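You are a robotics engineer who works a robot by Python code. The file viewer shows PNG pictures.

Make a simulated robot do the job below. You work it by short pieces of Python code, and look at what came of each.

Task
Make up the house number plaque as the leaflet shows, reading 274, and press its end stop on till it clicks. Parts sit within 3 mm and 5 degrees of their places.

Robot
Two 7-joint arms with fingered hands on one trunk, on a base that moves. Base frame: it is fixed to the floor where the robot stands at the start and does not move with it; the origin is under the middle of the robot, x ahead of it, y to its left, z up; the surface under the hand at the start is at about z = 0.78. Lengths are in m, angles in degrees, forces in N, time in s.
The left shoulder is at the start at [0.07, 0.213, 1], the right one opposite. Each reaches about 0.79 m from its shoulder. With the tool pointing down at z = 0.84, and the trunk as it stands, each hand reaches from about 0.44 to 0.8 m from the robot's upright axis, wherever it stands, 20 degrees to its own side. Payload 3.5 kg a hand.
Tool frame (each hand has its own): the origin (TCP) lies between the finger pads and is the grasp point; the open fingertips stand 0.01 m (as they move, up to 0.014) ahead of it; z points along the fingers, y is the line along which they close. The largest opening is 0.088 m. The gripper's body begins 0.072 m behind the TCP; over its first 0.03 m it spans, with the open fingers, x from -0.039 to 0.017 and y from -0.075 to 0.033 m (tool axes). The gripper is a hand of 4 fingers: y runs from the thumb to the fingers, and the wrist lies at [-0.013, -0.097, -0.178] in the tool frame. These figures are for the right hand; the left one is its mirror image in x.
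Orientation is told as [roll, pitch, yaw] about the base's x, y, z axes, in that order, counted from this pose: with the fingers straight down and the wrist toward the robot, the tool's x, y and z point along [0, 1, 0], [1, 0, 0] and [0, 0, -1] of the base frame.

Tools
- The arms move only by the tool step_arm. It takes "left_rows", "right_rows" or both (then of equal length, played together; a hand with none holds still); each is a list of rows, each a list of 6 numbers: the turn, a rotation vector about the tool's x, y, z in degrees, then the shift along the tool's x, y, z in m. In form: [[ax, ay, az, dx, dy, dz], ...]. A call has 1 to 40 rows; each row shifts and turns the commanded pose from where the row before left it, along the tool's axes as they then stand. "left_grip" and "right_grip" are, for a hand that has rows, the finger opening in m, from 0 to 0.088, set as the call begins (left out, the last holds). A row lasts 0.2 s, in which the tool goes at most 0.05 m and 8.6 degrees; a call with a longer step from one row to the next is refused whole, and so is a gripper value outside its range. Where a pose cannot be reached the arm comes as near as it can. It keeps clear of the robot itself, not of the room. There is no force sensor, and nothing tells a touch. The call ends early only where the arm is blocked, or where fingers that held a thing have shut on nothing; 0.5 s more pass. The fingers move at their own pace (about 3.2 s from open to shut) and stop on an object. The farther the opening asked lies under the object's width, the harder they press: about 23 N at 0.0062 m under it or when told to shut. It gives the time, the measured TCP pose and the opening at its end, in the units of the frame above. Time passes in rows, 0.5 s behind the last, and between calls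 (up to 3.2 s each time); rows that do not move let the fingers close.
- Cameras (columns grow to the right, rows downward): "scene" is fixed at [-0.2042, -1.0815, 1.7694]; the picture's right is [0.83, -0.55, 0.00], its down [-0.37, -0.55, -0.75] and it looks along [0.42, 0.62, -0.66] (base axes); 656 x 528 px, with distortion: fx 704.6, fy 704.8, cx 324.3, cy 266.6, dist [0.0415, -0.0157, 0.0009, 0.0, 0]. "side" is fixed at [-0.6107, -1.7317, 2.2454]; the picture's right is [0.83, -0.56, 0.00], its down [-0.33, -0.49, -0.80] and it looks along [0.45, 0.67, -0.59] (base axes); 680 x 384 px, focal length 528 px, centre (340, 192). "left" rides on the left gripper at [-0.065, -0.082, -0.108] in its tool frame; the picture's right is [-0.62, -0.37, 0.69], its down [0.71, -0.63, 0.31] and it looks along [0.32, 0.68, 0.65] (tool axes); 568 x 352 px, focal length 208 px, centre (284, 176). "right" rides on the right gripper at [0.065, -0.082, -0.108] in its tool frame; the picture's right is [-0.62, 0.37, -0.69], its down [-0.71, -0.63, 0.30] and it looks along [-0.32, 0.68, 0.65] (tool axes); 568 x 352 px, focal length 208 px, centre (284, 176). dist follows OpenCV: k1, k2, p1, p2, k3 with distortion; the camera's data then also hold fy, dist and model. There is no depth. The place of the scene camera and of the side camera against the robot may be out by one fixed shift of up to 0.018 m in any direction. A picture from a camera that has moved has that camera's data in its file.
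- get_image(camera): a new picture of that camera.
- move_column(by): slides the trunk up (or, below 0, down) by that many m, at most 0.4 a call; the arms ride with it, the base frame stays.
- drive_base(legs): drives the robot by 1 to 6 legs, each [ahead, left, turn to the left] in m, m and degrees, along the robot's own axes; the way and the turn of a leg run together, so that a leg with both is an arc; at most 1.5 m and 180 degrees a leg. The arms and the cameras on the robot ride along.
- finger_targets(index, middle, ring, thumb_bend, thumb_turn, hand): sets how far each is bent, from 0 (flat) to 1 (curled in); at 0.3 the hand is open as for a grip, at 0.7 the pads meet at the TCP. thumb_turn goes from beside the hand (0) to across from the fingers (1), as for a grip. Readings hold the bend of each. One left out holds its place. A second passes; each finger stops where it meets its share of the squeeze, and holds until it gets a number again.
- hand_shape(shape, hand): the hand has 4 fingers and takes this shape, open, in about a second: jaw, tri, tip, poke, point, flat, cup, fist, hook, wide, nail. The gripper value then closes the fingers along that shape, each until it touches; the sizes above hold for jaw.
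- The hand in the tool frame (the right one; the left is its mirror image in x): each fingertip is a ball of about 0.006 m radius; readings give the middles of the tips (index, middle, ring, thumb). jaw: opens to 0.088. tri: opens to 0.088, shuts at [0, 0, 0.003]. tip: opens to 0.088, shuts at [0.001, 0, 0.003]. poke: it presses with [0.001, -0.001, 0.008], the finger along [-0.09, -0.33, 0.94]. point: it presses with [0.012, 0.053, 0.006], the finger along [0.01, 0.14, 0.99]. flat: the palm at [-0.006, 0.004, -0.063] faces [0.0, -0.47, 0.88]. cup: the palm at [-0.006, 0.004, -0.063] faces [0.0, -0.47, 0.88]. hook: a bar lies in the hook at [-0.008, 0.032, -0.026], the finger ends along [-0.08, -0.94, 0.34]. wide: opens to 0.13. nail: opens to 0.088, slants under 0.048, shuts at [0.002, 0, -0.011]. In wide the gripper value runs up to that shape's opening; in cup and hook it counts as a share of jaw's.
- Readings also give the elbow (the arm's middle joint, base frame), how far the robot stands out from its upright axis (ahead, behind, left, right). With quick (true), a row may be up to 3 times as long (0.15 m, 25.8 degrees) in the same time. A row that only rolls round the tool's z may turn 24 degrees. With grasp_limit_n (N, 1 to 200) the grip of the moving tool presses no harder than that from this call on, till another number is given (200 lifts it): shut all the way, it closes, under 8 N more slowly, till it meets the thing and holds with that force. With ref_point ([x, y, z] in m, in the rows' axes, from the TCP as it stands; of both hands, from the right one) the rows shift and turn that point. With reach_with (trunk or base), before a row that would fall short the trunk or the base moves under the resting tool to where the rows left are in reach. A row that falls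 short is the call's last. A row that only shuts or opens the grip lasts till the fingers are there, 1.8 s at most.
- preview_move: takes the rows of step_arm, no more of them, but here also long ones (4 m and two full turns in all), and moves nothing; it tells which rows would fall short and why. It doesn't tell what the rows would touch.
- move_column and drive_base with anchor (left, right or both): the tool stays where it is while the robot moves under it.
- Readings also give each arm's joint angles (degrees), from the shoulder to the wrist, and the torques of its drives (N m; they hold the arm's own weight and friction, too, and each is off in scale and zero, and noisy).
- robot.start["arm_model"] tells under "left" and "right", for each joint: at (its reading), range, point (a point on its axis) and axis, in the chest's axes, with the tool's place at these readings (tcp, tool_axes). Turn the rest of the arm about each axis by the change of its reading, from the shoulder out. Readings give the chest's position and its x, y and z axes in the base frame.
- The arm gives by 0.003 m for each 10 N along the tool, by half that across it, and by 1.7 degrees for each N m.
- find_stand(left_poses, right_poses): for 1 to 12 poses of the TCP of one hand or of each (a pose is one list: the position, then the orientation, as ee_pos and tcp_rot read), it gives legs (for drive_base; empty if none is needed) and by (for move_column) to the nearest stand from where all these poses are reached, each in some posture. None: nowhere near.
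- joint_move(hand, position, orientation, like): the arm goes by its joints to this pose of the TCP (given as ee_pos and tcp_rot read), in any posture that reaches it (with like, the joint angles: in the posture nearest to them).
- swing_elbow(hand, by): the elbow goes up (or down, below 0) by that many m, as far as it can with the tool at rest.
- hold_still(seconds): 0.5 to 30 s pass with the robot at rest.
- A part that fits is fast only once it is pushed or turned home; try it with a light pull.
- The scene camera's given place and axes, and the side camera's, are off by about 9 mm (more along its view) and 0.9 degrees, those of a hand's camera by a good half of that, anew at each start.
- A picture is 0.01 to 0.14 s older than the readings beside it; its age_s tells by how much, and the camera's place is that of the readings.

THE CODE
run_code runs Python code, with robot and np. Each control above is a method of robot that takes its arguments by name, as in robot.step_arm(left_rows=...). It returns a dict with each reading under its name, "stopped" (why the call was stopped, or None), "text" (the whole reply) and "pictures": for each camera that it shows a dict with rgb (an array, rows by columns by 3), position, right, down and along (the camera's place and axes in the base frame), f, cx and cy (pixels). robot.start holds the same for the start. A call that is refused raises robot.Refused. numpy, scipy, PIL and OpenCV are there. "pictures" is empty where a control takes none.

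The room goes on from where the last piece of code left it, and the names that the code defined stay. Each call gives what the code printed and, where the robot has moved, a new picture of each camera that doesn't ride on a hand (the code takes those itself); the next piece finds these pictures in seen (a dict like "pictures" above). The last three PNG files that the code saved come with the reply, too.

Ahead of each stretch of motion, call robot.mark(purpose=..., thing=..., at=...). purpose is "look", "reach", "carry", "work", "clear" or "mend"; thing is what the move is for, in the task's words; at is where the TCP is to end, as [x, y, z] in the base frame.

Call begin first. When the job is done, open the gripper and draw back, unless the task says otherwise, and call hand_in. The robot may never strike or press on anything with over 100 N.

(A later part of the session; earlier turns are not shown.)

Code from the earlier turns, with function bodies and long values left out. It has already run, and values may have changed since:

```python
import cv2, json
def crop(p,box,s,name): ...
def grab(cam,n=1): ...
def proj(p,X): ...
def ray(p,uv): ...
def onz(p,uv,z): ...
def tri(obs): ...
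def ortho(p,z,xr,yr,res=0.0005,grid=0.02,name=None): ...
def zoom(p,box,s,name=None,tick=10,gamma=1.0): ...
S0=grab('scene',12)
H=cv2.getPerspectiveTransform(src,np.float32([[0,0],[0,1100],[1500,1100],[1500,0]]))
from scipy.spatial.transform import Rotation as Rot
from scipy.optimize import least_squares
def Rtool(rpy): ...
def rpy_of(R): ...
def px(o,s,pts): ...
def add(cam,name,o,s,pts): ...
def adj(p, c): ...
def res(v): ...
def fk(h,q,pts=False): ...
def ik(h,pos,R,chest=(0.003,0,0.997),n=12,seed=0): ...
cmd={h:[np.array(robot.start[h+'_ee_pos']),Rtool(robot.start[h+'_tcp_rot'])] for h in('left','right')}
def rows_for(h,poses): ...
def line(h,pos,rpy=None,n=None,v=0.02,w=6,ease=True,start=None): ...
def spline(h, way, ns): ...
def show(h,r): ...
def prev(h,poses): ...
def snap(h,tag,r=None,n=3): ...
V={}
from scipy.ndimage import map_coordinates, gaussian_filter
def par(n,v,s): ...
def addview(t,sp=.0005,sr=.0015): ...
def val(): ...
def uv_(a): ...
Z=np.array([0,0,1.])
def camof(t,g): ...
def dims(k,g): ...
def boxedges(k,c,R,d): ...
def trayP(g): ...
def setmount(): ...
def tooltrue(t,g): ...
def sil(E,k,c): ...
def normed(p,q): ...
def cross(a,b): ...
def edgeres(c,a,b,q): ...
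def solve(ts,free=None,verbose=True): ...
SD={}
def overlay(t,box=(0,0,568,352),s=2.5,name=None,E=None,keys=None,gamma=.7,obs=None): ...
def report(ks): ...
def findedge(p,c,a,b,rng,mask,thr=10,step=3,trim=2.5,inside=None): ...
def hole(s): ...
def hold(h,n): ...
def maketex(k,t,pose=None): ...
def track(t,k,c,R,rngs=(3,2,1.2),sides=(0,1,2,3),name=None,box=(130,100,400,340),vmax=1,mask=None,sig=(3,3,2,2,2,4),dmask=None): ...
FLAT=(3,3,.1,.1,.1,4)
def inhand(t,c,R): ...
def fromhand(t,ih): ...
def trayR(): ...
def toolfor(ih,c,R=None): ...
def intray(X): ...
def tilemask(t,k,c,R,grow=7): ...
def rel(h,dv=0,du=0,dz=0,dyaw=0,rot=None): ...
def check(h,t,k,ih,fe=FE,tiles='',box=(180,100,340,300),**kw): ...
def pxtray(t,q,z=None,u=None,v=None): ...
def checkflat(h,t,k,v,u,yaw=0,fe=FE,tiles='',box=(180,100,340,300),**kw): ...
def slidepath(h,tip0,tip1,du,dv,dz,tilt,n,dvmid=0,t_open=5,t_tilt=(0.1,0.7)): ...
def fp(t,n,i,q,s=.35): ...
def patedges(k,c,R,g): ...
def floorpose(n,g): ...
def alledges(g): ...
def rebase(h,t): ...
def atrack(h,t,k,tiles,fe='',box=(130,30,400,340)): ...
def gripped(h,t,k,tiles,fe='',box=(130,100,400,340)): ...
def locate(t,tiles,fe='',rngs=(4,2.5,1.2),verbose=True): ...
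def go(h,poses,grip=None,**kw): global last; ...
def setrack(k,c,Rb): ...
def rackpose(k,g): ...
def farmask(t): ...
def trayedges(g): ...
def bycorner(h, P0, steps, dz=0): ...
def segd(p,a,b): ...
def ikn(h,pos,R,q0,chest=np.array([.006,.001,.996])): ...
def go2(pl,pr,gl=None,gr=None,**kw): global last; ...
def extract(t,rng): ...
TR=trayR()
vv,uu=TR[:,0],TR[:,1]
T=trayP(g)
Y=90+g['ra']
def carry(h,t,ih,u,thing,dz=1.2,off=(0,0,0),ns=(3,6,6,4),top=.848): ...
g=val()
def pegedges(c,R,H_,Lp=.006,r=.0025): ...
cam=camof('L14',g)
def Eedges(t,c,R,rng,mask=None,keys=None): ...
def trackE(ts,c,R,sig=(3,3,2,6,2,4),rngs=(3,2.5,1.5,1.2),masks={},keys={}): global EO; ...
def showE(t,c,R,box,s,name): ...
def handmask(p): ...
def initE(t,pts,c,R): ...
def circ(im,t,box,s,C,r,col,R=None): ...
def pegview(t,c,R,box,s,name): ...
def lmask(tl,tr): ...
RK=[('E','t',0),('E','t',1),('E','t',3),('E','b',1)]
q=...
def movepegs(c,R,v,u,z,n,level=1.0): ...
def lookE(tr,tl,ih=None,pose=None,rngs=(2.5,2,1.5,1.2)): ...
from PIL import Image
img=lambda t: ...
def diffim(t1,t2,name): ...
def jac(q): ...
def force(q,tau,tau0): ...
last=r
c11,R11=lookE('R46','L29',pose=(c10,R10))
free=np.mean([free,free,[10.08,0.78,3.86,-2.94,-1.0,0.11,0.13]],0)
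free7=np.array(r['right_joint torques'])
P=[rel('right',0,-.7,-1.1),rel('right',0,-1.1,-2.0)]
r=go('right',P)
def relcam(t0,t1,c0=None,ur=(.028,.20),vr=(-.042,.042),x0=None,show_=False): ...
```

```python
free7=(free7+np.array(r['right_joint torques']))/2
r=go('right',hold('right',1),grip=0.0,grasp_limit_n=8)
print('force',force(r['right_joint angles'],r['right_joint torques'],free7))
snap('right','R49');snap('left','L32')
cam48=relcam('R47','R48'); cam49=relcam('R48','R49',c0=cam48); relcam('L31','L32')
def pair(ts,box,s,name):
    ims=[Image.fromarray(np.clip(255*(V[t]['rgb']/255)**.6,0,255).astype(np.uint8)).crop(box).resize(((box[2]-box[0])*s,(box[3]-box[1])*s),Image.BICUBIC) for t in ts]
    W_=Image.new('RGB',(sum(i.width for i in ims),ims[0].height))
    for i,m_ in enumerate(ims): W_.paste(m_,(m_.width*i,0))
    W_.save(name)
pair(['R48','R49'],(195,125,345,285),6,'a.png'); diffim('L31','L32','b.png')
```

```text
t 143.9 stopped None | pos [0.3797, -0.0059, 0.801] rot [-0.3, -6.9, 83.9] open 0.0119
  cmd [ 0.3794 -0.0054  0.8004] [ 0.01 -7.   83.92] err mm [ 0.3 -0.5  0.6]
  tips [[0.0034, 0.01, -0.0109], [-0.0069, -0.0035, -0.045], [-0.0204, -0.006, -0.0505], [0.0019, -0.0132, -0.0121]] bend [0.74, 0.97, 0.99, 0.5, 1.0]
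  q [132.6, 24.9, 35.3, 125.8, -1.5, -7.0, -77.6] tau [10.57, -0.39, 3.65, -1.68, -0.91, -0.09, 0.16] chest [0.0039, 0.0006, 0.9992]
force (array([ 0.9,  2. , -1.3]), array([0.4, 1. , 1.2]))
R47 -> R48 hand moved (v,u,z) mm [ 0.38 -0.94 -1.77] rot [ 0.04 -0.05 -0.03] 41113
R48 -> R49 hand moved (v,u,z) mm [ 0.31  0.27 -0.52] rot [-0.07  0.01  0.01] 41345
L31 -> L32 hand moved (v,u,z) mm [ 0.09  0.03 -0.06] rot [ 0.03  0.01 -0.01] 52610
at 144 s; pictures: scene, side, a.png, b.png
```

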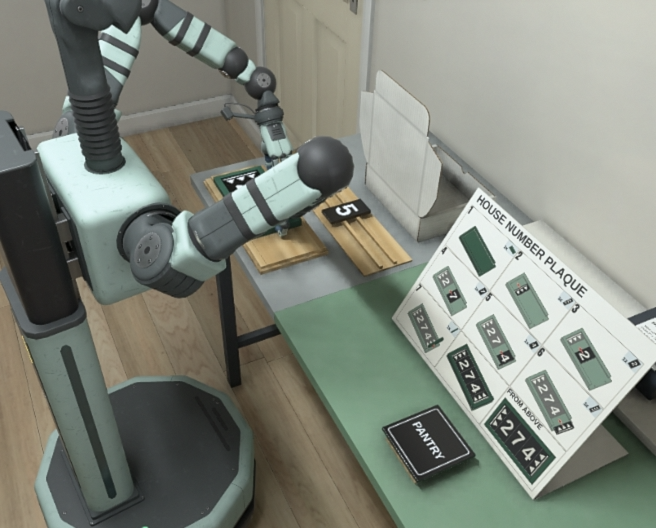

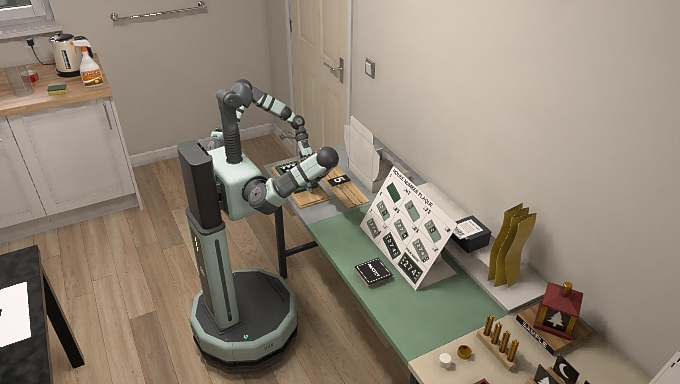

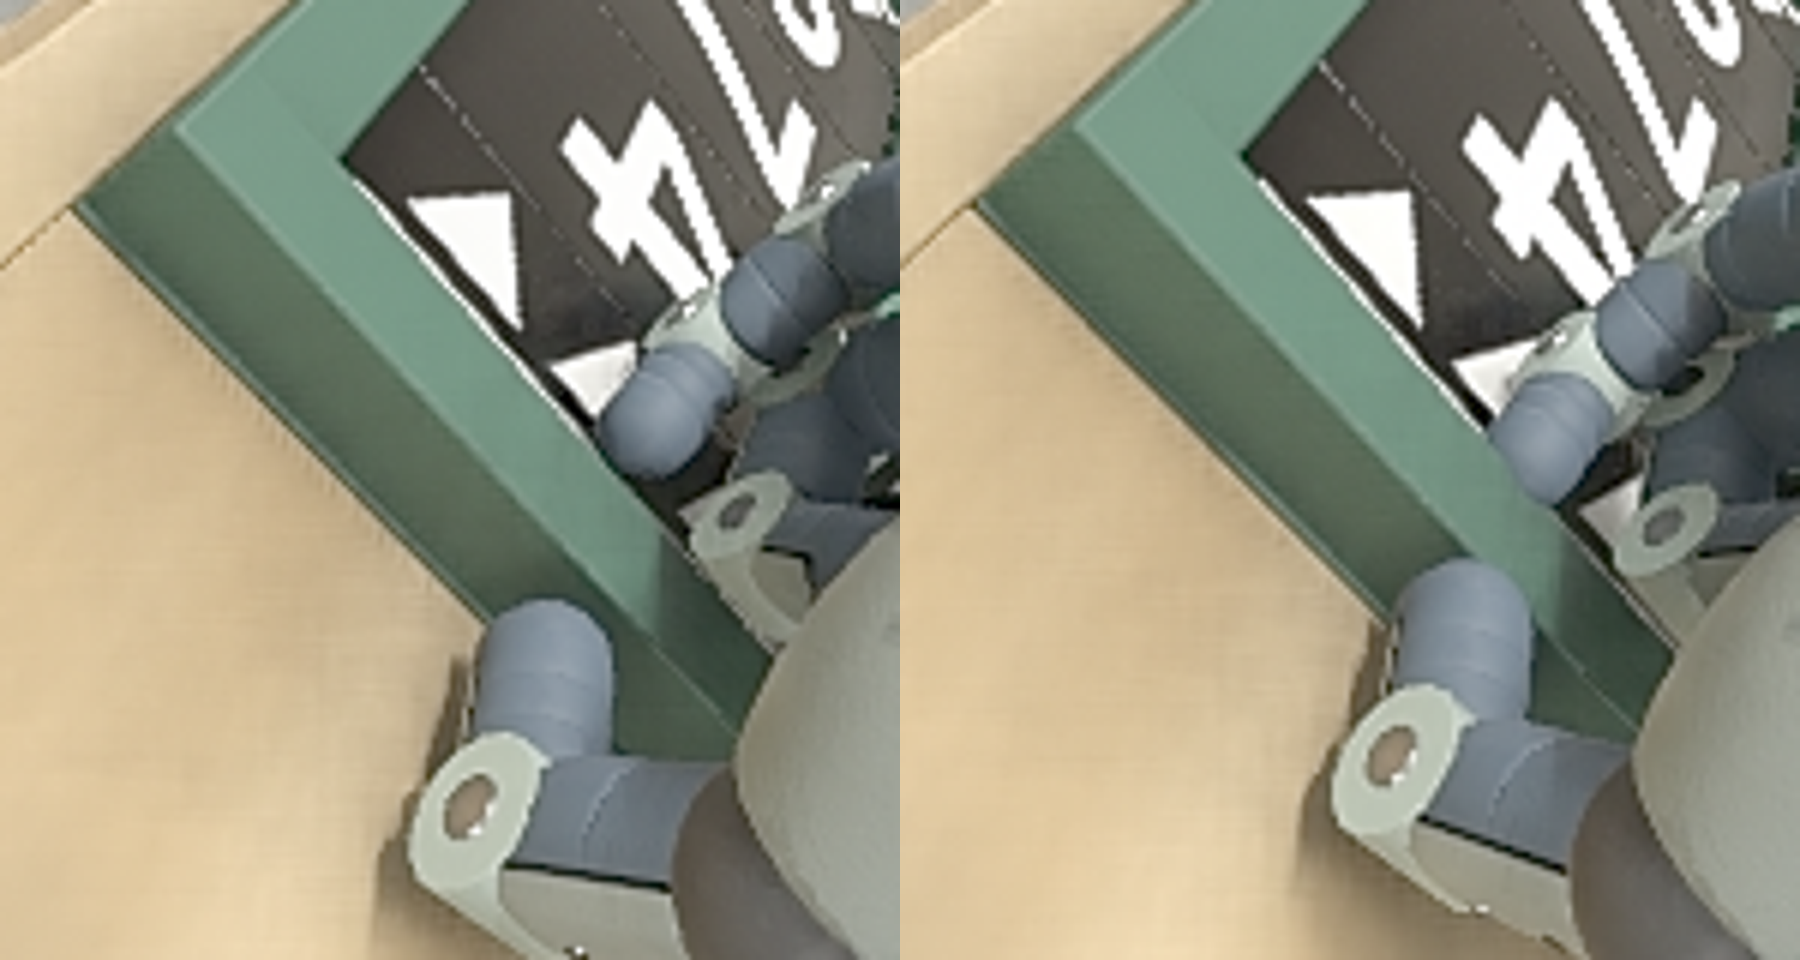

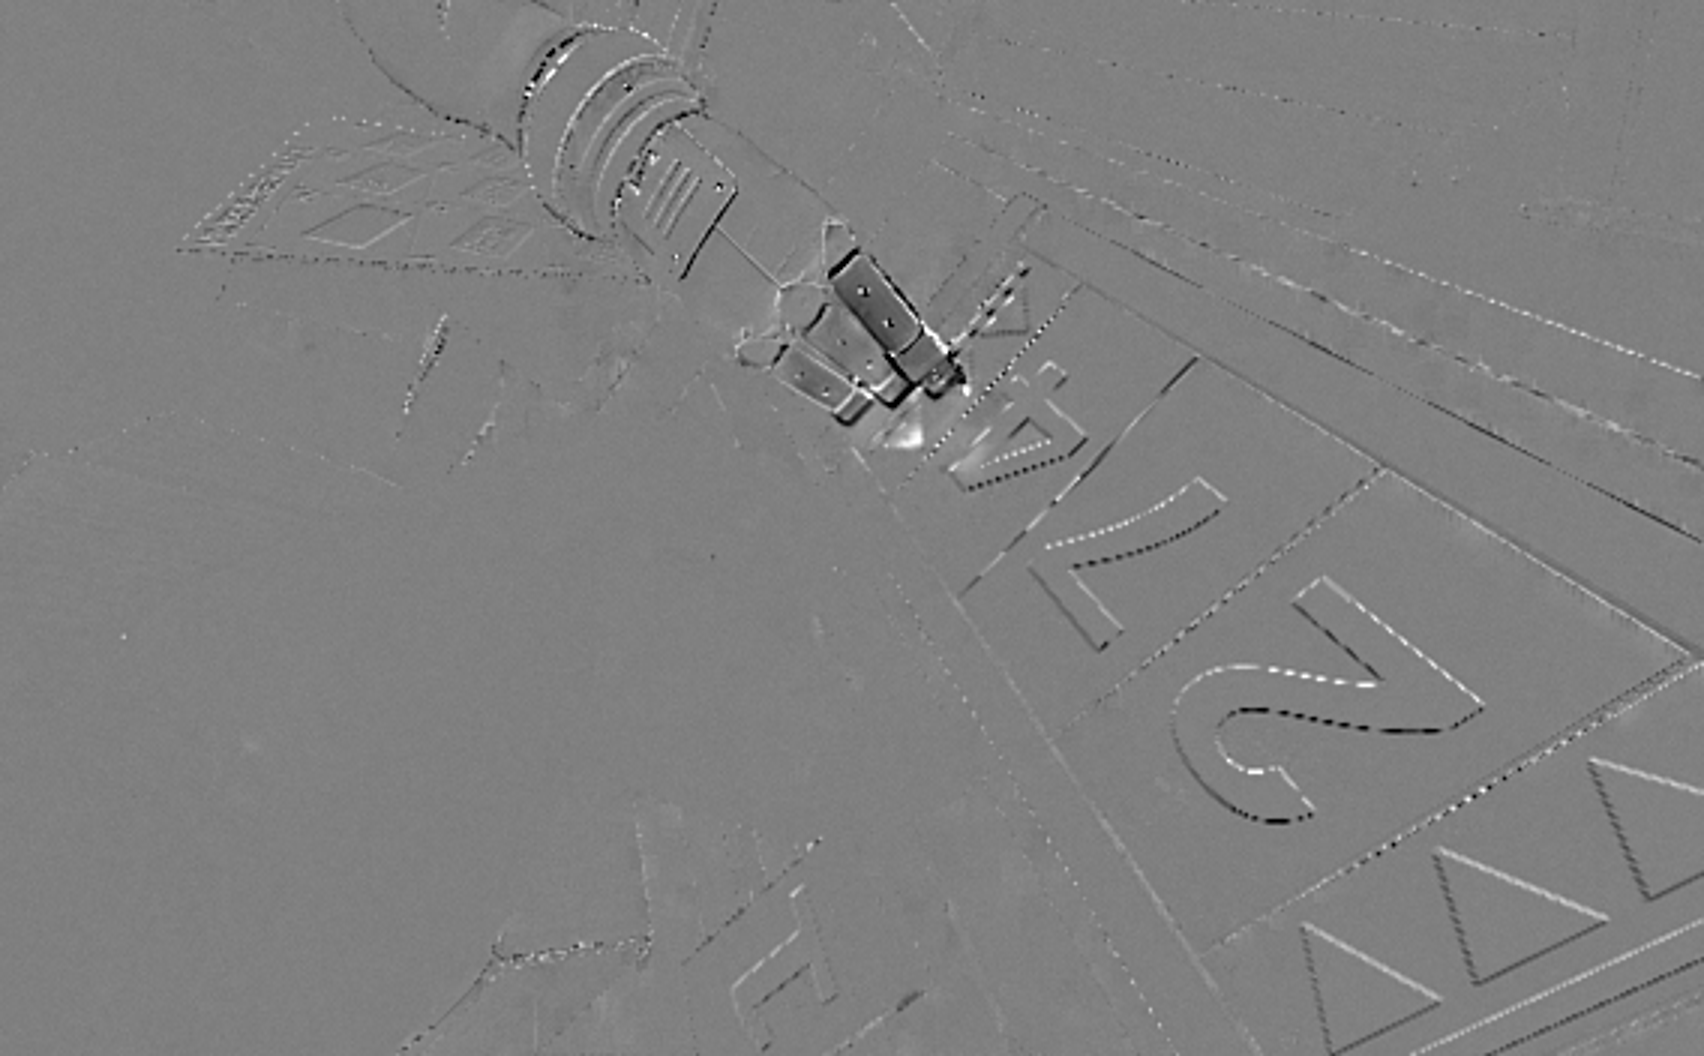

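```python
P=[rel('right',0,0,1.0),rel('right',0,0,2.0)]
robot.mark(purpose='work',thing='end stop',at=[float(x) for x in P[-1][0]])
try: r=go('right',P)
except RuntimeError as e: print('stopped',e); r=last
print('force',force(r['right_joint angles'],r['right_joint torques'],free7))
snap('right','R50');snap('left','L33')
cam50=relcam('R49','R50',c0=cam49); relcam('L31','L33')
pair(['R49','R50'],(195,125,345,285),6,'a.png'); diffim('L32','L33','b.png'); pair(['L32','L33'],(255,48,365,170),8,'c.png')
```

```text
t 144.6 stopped None | pos [0.3797, -0.0056, 0.8017] rot [-0.3, -6.9, 83.9] open 0.0097
  cmd [ 0.3794 -0.0054  0.8024] [ 0.01 -7.   83.92] err mm [ 0.3 -0.2 -0.7]
  tips [[0.0031, 0.01, -0.01], [-0.0066, -0.0032, -0.0496], [-0.0216, -0.0043, -0.0537], [0.0019, -0.0132, -0.0121]] bend [0.74, 1.0, 1.0, 0.5, 1.0]
  q [132.8, 24.9, 35.4, 125.9, -1.4, -7.0, -77.3] tau [11.07, 0.26, 4.34, -1.69, -1.28, -0.18, 0.2] chest [0.0042, 0.0007, 0.9991]
force (array([ 1.5,  2.4, -3.9]), array([0.4, 1. , 1.2]))
R49 -> R50 hand moved (v,u,z) mm [-0.6  -0.22  1.37] rot [-0.1   0.04 -0.03] 41389
L31 -> L33 hand moved (v,u,z) mm [ 0.15  0.19 -0.11] rot [ 0.02 -0.12  0.01] 52610
at 145 s; pictures: scene, side, a.png, b.png, c.png
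```

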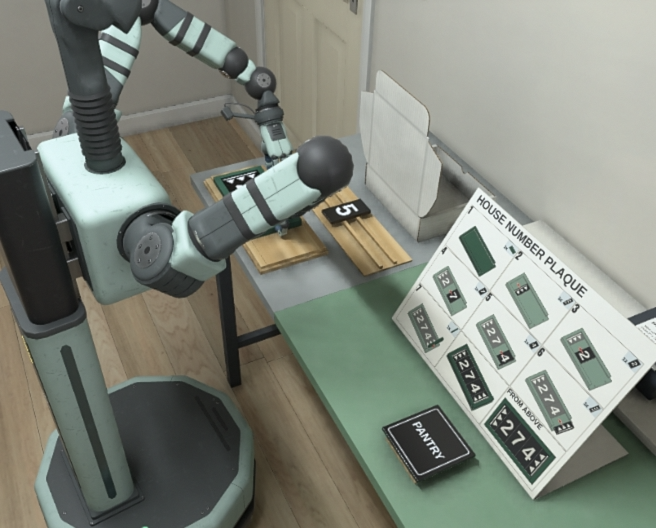

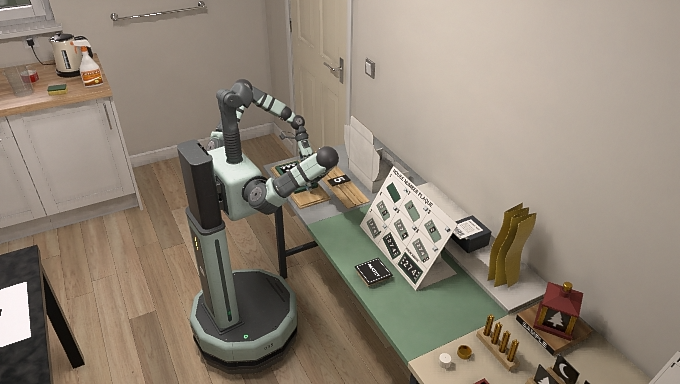

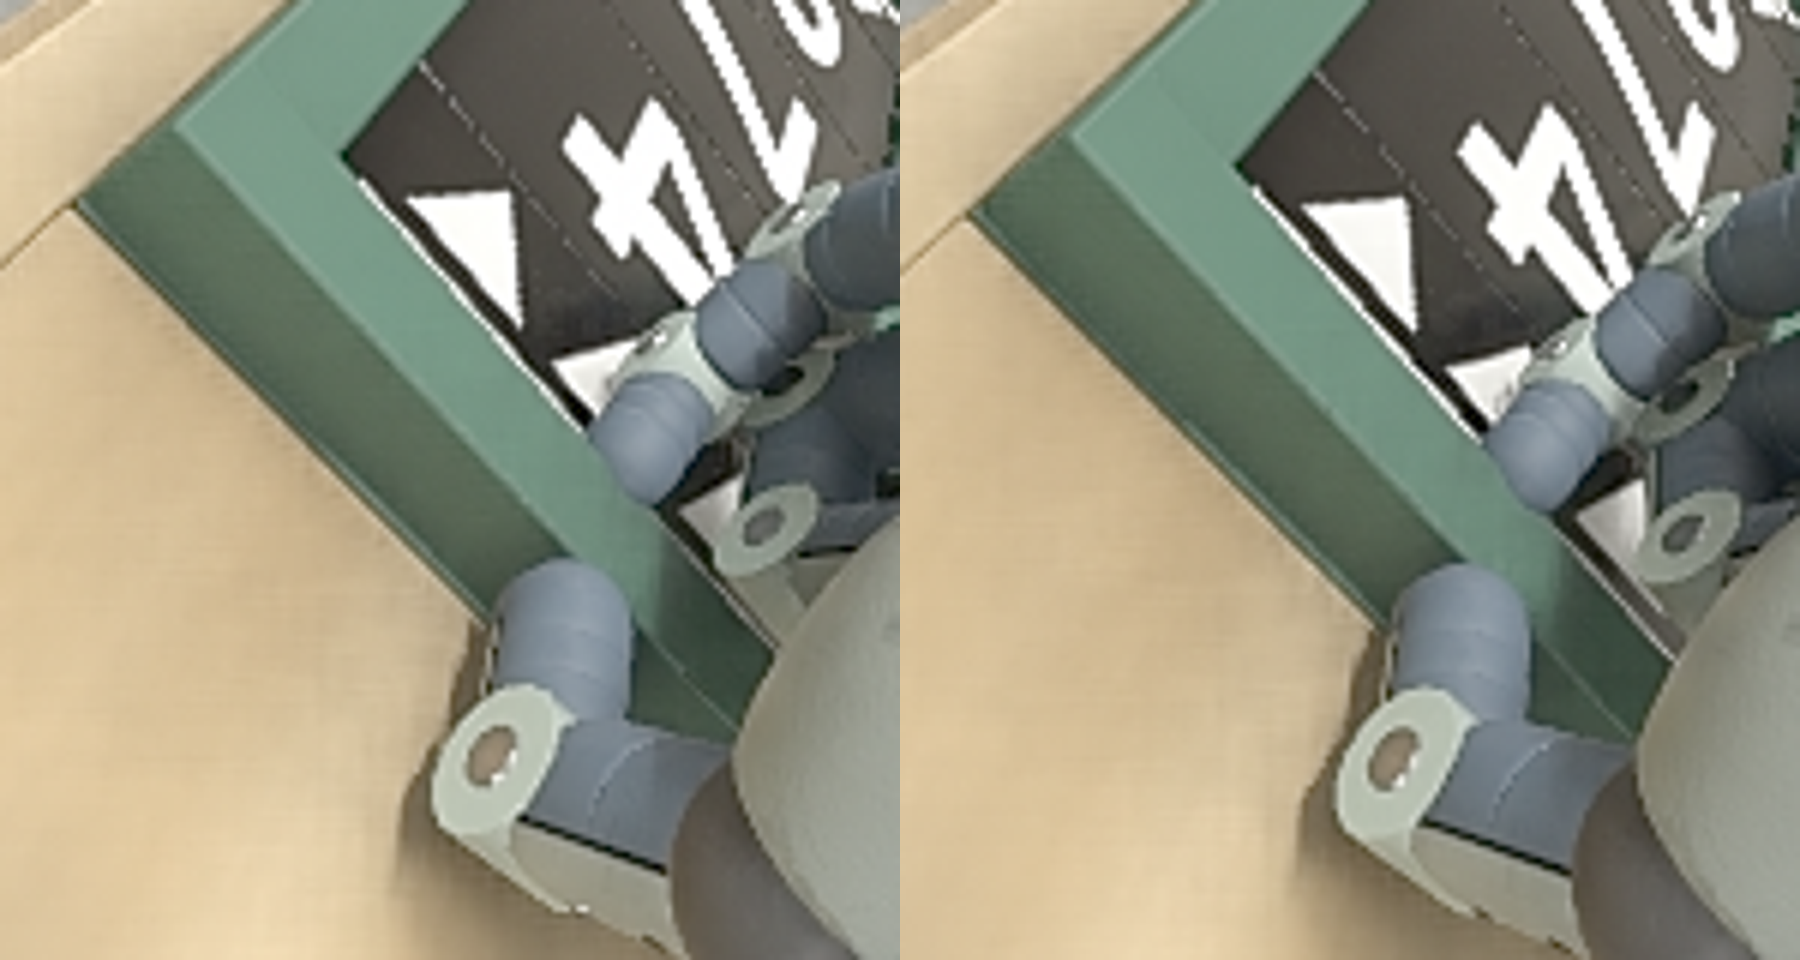

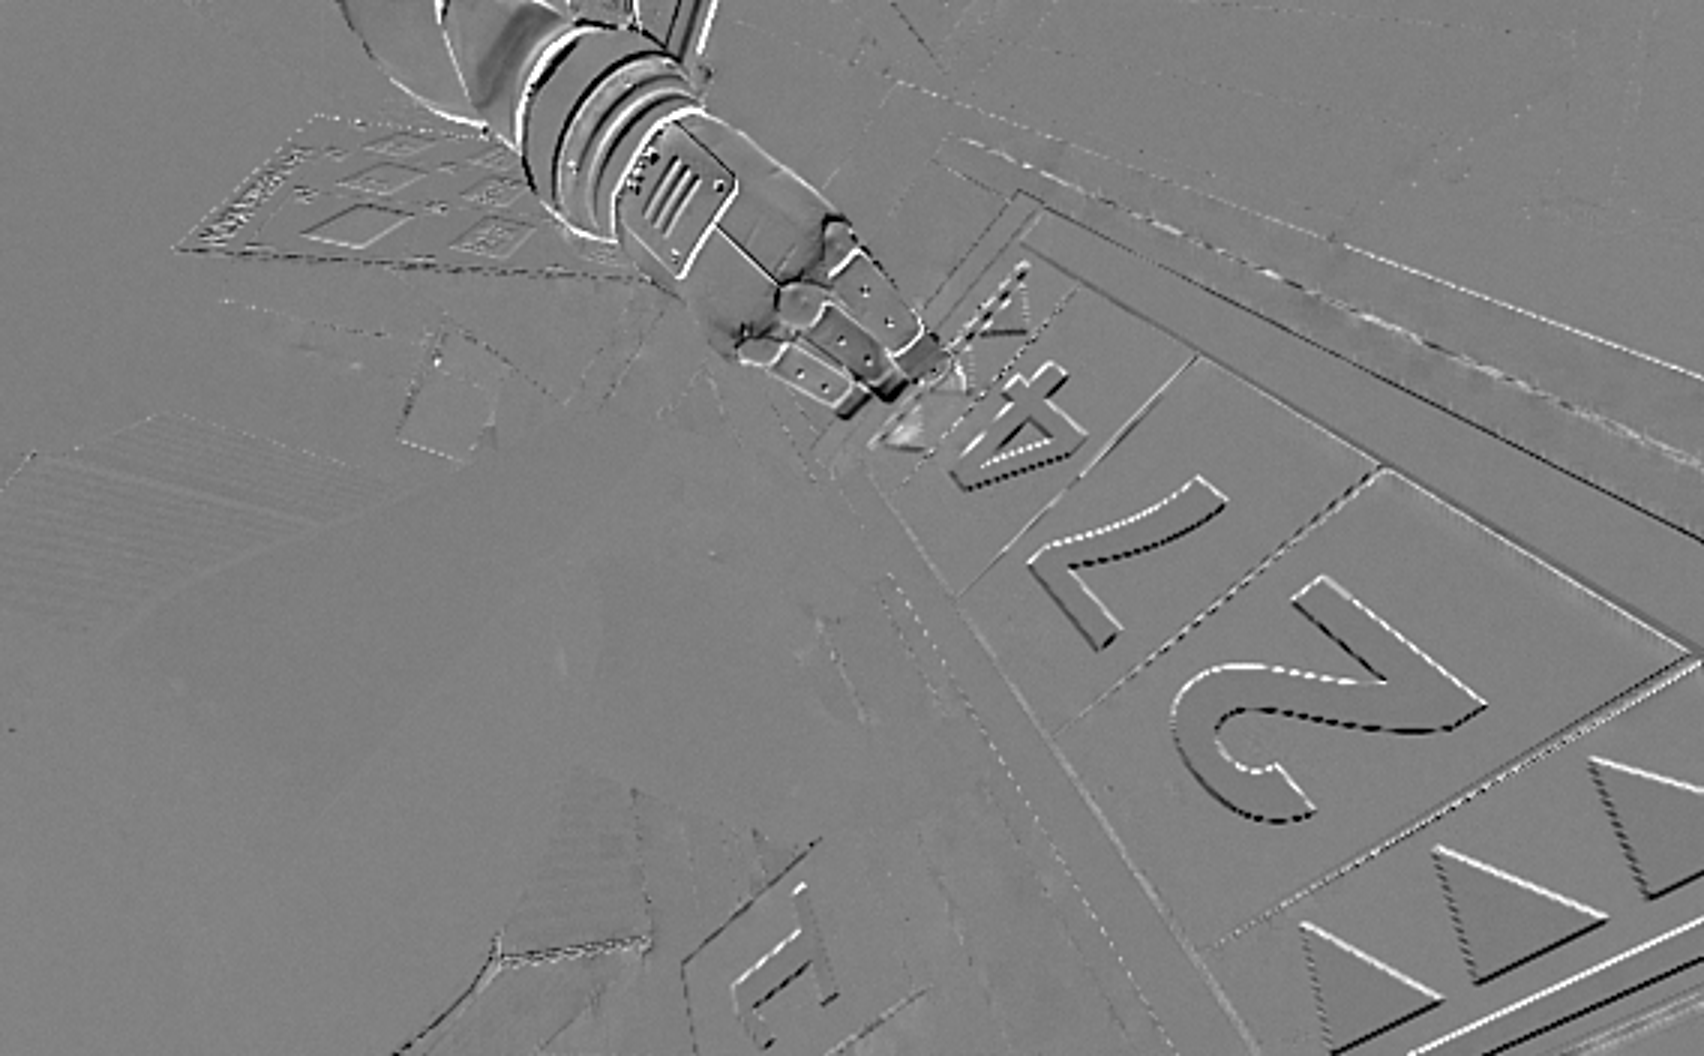

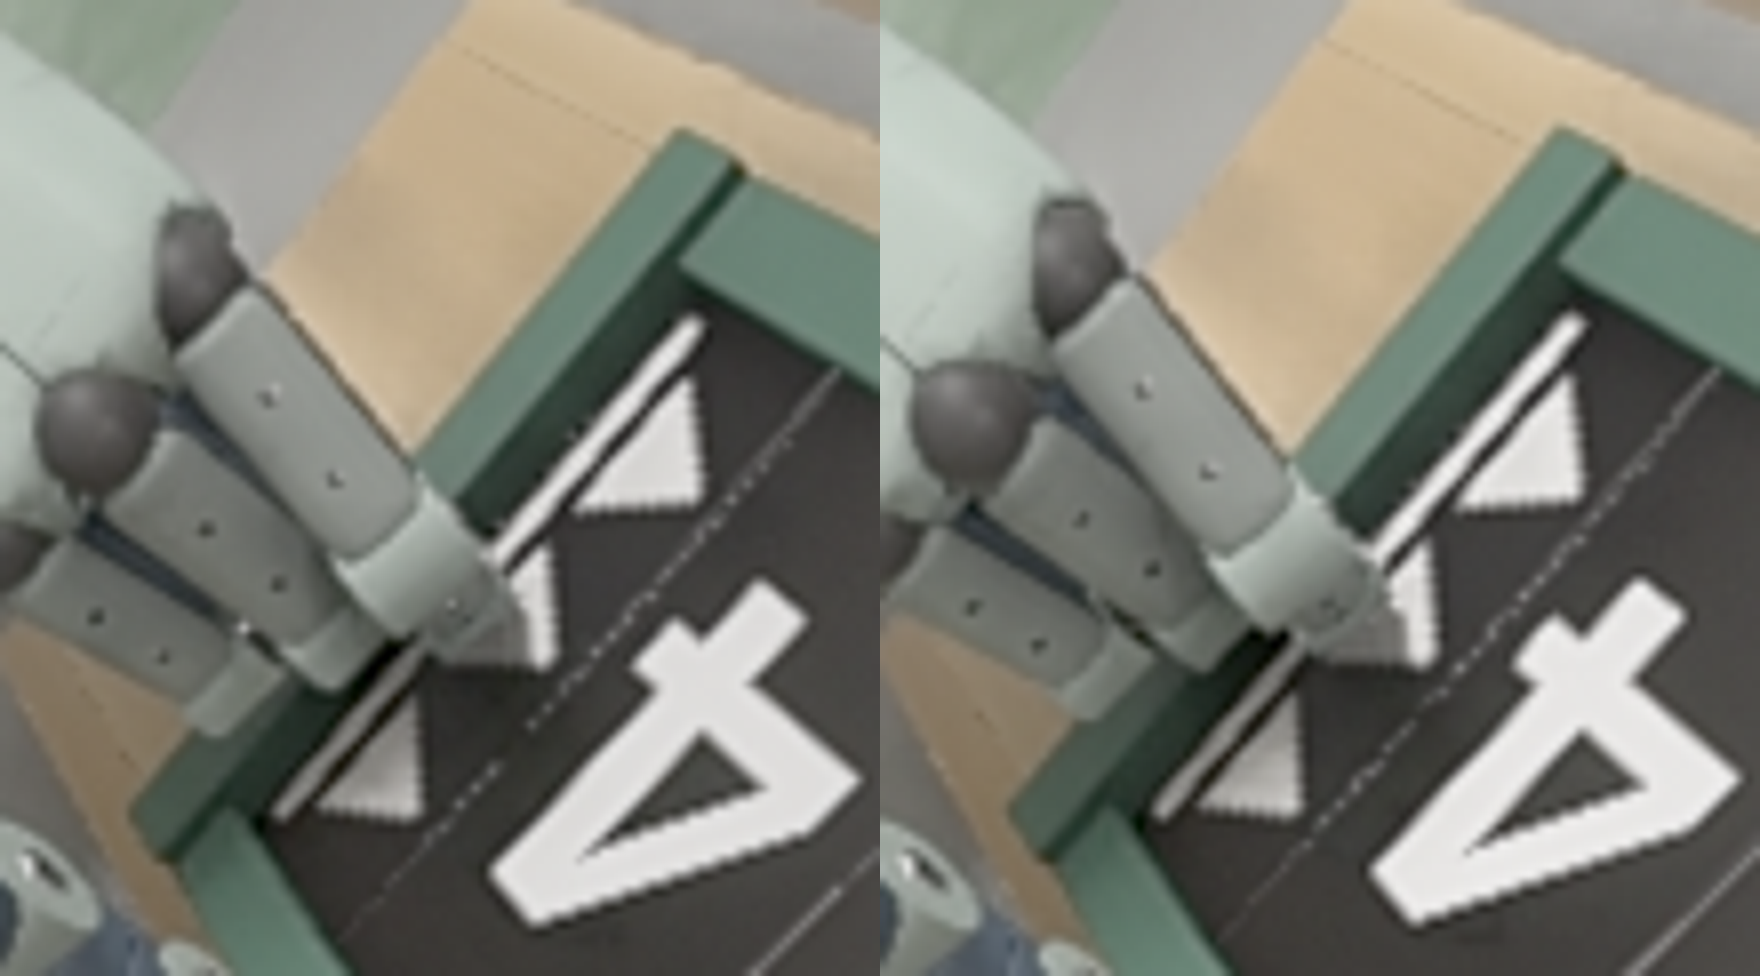

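```python
p0=cmd['right'][0]; e0=rpy_of(cmd['right'][1])
PR=spline('right',[np.r_[p0+Z*.0003,e0],np.r_[p0+Z*.025,0,-6,Y],[0.395,-0.085,0.915,0,0,76]],[2,3,6])
pl=cmd['left'][0]; el=rpy_of(cmd['left'][1])
PL=spline('left',[np.r_[pl+[0,.012,.025],el],[0.44,0.185,0.935,0,0,-86]],[5,6])
prev('right',PR); prev('left',PL)
robot.mark(purpose='clear',thing='end stop',at=[0.395,-0.085,0.915])
r=go2(PL,PR,None,0.06)
snap('right','R51');snap('left','L34')
pair(['R51'],(0,0,568,352),3,'a.png'); pair(['L34'],(0,0,568,352),3,'b.png')
```

```text
max step 2.4 0.028 11
every row is in reach
right fingertips at the last pose, as now bent (base frame): [[0.393, -0.076, 0.925], [0.4, -0.091, 0.964], [0.413, -0.095, 0.969], [0.389, -0.099, 0.927]]
max step 2.4 0.021 11
every row is in reach
left fingertips at the last pose, as now bent (base frame): [[0.437, 0.159, 0.93], [0.451, 0.16, 0.93], [0.466, 0.161, 0.934], [0.438, 0.212, 0.931]]
t 147.3 stopped None | pos [0.4413, 0.1852, 0.9338] rot [0.2, -0.2, -86.2] open 0.0386
  cmd [0.44  0.185 0.935] [  0.   0. -86.] err mm [ 1.3  0.2 -1.2]
  tips [[-0.0045, 0.0264, 0.0036], [0.0091, 0.0261, 0.0038], [0.0243, 0.0264, 0.0003], [-0.0009, -0.0269, 0.0033]] bend [0.51, 0.51, 0.52, 0.53, 1.0]
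  q [159.6, 33.2, 12.1, 107.0, -3.2, -53.4, -83.9] tau [11.02, -5.13, 3.6, -3.9, -0.73, 0.01, 0.11] chest [0.0034, 0.0005, 0.9989]
t 147.3 stopped None | pos [0.3948, -0.0862, 0.9161] rot [-0.3, -0.3, 76.2] open 0.0594
  cmd [ 0.395 -0.085  0.915] [ 0.  0. 76.] err mm [-0.2 -1.2  1.1]
  tips [[-0.0001, 0.0362, -0.0037], [-0.0066, -0.0034, -0.0401], [-0.0214, -0.0064, -0.0467], [0.0003, -0.0375, -0.0054]] bend [0.45, 0.93, 0.95, 0.38, 1.0]
  q [157.2, 35.1, 32.7, 124.7, 10.9, -29.2, -67.7] tau [8.47, -1.9, 3.7, -3.77, -0.94, 0.17, 0.14] chest [0.0034, 0.0005, 0.9989]
at 147 s; pictures: scene, side, a.png, b.png
```

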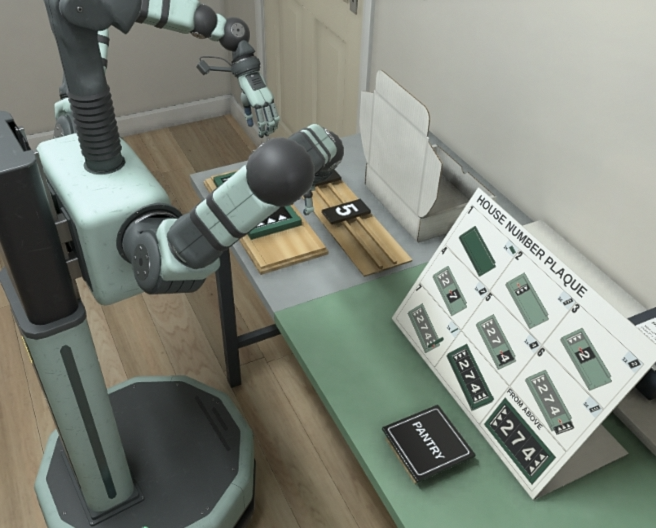

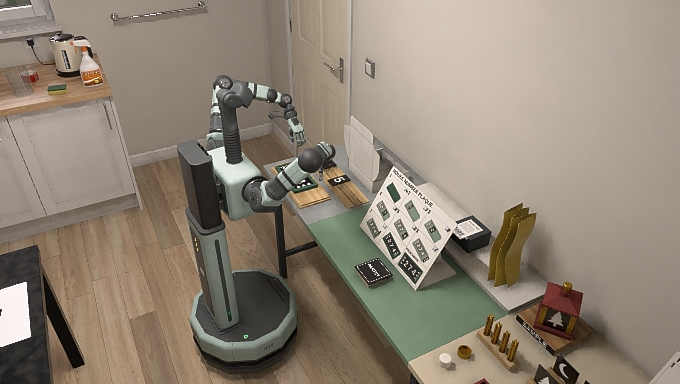

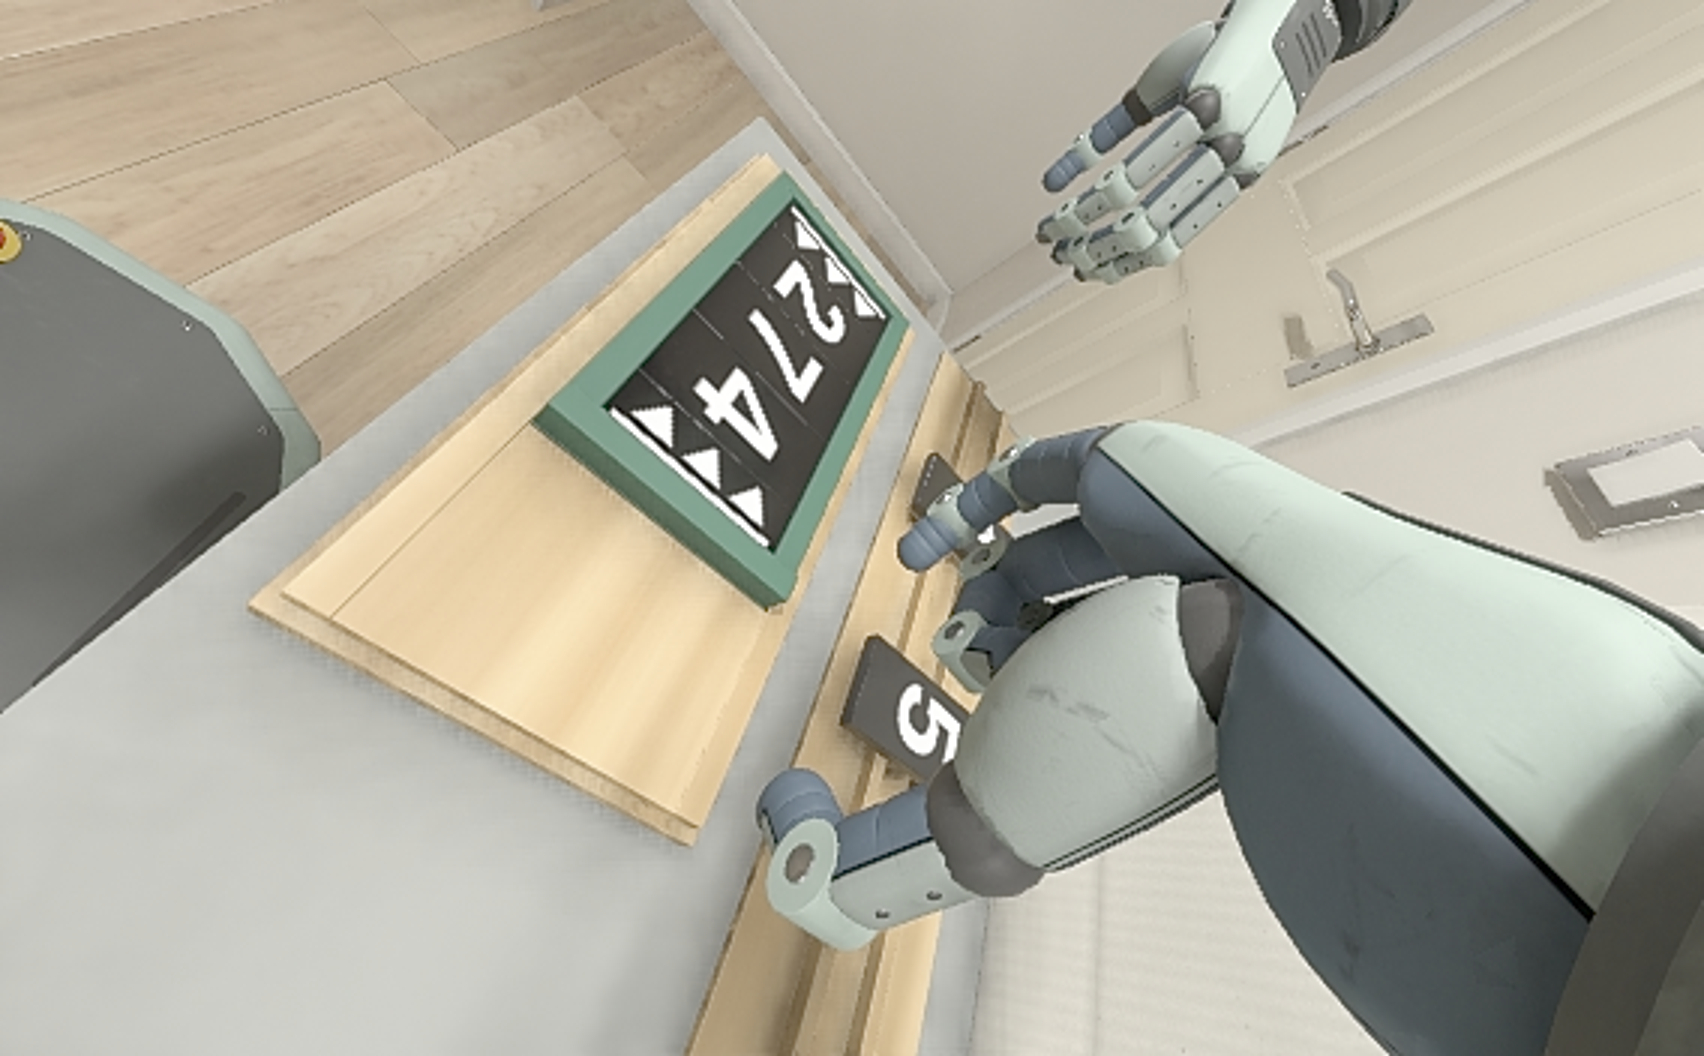

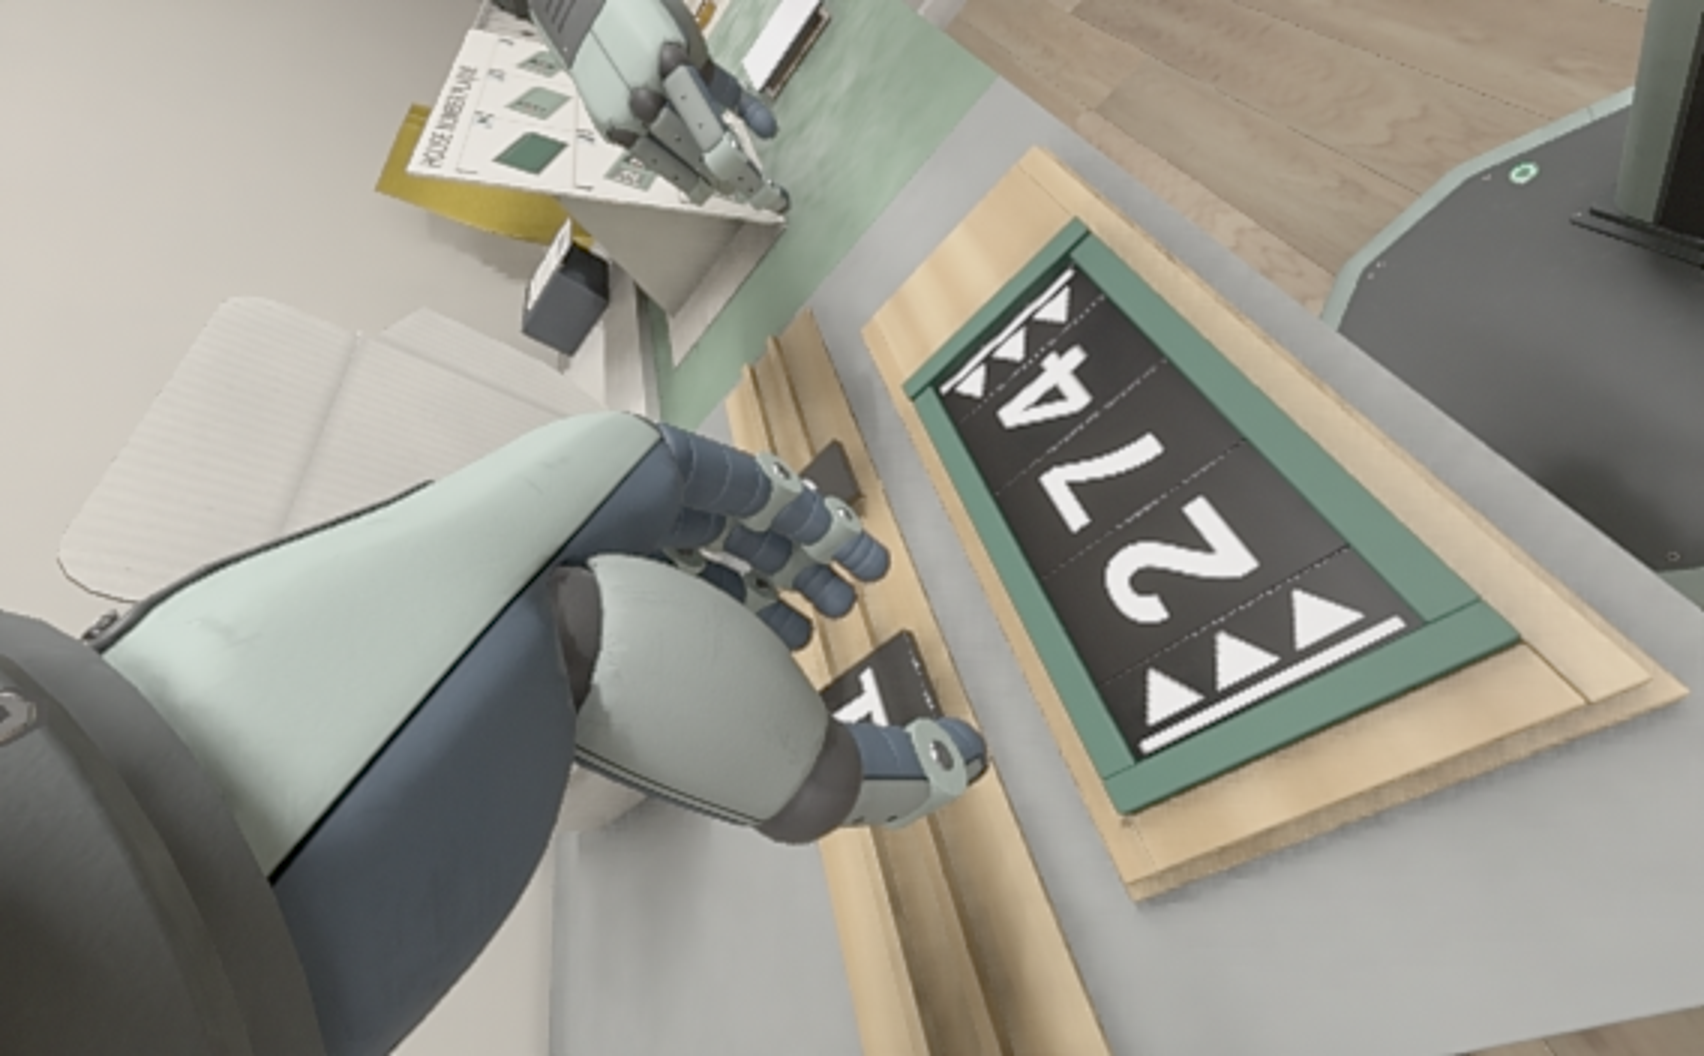

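```python
V['L34']['extramask']=tilemask('L34','E',T(.0079,0,.015),trayR(),5)
locate('L34','','front lipinn lipoutn apsiden lipinf lipoutf endin endout')
for k,u,flip in (('B',.214,0),('2',.173,0),('7',.123,0),('4',.073,0),('A',.0327,1)):
    Rk=trayR()@Rot.from_euler('z',180*flip,degrees=True).as_matrix()
    c_,R_=track('L34',k,T(u,0,.008),Rk,sig=FLAT,sides=()); print('   ',k,intray(c_),'yaw',np.round(Rot.from_matrix(Rk.T@R_).as_rotvec(degrees=True)[2],2))
V['R51']['extramask']=tilemask('R51','E',T(.0079,0,.015),trayR(),5)
locate('R51','5','front lipinn outfootn endin endout apsiden apfar')
cE,RE=trackE(['R51','L34'],T(.0079,0,.015),trayR(),sig=(2,3,2,4,2,3),keys={'R51':RK,'L34':[('E','t',i) for i in range(4)]},rngs=(2,1.5,1.2))
cam=camof('L34',val()); U,Vv=np.meshgrid(np.arange(.26,-.02,-.00025),np.arange(.075,-.075,-.00025))
q=proj(cam,T(0,0,.008)+U[...,None]*uu+Vv[...,None]*vv).astype(np.float32)
Image.fromarray(np.clip(255*(np.clip(cv2.remap(V['L34']['rgb'].astype(np.float32),q[...,0],q[...,1],cv2.INTER_CUBIC),0,255)/255)**.7,0,255).astype(np.uint8)).save('a.png')
S=np.mean([robot.get_image(camera='scene')['pictures']['scene']['rgb'] for _ in range(4)],0).astype(np.uint8)
H=cv2.getPerspectiveTransform(np.float32([[479,187],[656,348],[533,499],[392,317]]),np.float32([[0,0],[1300,0],[1300,1000],[0,1000]]))
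Image.fromarray(cv2.warpPerspective(S,H,(1300,1000),flags=cv2.INTER_CUBIC)).save('b.png')
S0=robot.start['pictures']['scene']['rgb']
Image.fromarray(np.hstack([np.asarray(S0,np.uint8),S])).save('c.png')
```

```text
Traceback (most recent call last):
  File "code86", line 1, in <module>
    V['L34']['extramask']=tilemask('L34','E',T(.0079,0,.015),trayR(),5)
                                                             ~~~~~^^
  File "code14", line 34, in trayR
    def trayR(): u,v=uv_(val()['fa']); return np.stack([v,u,Z],1)
                         ~~~^^
  File "code9", line 17, in val
    def val(): return {k:v[0] for k,v in PR.items()}
                                         ^^^^^^^^
AttributeError: 'list' object has no attribute 'items'
at 147 s; pictures: none, as the robot has not moved
```

```python
PR={k:[v,v,SD.get(k,1e-3)] for k,v in g.items()}
print(T(0,0,0))
V['L34']['extramask']=tilemask('L34','E',T(.0079,0,.015),trayR(),5)
locate('L34','','front lipinn lipoutn apsiden lipinf lipoutf endin endout')
for k,u,flip in (('B',.214,0),('2',.173,0),('7',.123,0),('4',.073,0),('A',.0327,1)):
    Rk=trayR()@Rot.from_euler('z',180*flip,degrees=True).as_matrix()
    c_,R_=track('L34',k,T(u,0,.008),Rk,sig=FLAT,sides=()); print('   ',k,intray(c_),'yaw',np.round(Rot.from_matrix(Rk.T@R_).as_rotvec(degrees=True)[2],2))
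V['R51']['extramask']=tilemask('R51','E',T(.0079,0,.015),trayR(),5)
locate('R51','5','front lipinn outfootn endin endout apsiden apfar')
cE,RE=trackE(['R51','L34'],T(.0079,0,.015),trayR(),sig=(2,3,2,4,2,3),keys={'R51':RK,'L34':[('E','t',i) for i in range(4)]},rngs=(2,1.5,1.2))
cam=camof('L34',val()); U_,Vv=np.meshgrid(np.arange(.26,-.02,-.00025),np.arange(.075,-.075,-.00025))
q=proj(cam,T(0,0,.008)+U_[...,None]*uu+Vv[...,None]*vv).astype(np.float32)
Image.fromarray(np.clip(255*(np.clip(cv2.remap(V['L34']['rgb'].astype(np.float32),q[...,0],q[...,1],cv2.INTER_CUBIC),0,255)/255)**.7,0,255).astype(np.uint8)).save('a.png')
S_=np.mean([robot.get_image(camera='scene')['pictures']['scene']['rgb'] for _ in range(4)],0).astype(np.uint8)
H_=cv2.getPerspectiveTransform(np.float32([[479,187],[656,348],[533,499],[392,317]]),np.float32([[0,0],[1300,0],[1300,1000],[0,1000]]))
Image.fromarray(cv2.warpPerspective(S_,H_,(1300,1000),flags=cv2.INTER_CUBIC)).save('b.png')
Image.fromarray(np.hstack([np.asarray(robot.start['pictures']['scene']['rgb'],np.uint8),S_])).save('c.png')
```

```text
[ 0.37565644 -0.01590806  0.7994797 ]
L34 tool [0.4409 0.1846 0.934 ] [  0.01  -0.07 -86.05] minus cmd [ 0.9 -0.4 -1. ] {'lipinn': 54, 'lipoutn': 63, 'apsiden': 80, 'lipinf': 45, 'lipoutf': 48, 'endout': 48}
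L34 B centre [0.398  0.1938 0.8075] euler [ 0.    0.   -6.15] d [-0.02 -3.14 -0.01  0.    0.   -0.14 -0.13] sd [0.07 0.05 0.1  0.1  0.1  0.11] med 0.14 162
    B [  0.3 210.9   8. ] yaw -0.14
L34 2 centre [0.3942 0.1532 0.8075] euler [ 0. -0. -6.] d [ 0.39 -2.9  -0.01  0.   -0.    0.01 -0.12] sd [0.07 0.11 0.1  0.1  0.1  0.31] med 0.23 122
    2 [  0.7 170.2   8. ] yaw 0.01
L34 7 centre [0.3879 0.1033 0.8075] euler [-0.    0.   -5.85] d [-0.61 -3.1   0.   -0.    0.    0.16 -0.18] sd [0.14 0.15 0.1  0.1  0.1  0.46] med 0.23 81
    7 [ -0.3 119.9   8. ] yaw 0.16
L34 4 centre [0.383  0.0534 0.8075] euler [-0.   -0.01 -6.  ] d [-0.32 -3.28  0.01 -0.   -0.01  0.01 -0.14] sd [0.11 0.15 0.1  0.1  0.1  0.45] med 0.25 125
    4 [ 0.  69.7  8. ] yaw 0.01
L34 A centre [0.3789 0.0128 0.8075] euler [  0.02  -0.   173.97] d [-0.22 -3.81  0.01  0.02 -0.   -0.02 -0.15] sd [0.12 0.15 0.1  0.1  0.1  0.28] med 0.28 162
    A [ 0.2 28.9  8. ] yaw -0.02
R51 tool [ 0.3939 -0.0869  0.9156] [-0.4  -0.31 76.21] minus cmd [-1.1 -1.9  0.6] {'lipinn': 30, 'outfootn': 29, 'endin': 8, 'endout': 21, 'apsiden': 69, 'apfar': 23}
['R51', 'L34'] d [-1.31 -0.81  1.83 -0.05  0.31 -0.23] sd [0.38 0.14 0.16 1.18 0.28 0.25] cost 7.5 | top centre [-1.2  7.  16.8] rot in tray [-0.05  0.31 -0.23] peg tips [[-31.3, 7.1, -1.6], [28.7, 6.8, -1.9]]
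at 147 s; pictures: a.png, b.png, c.png
```

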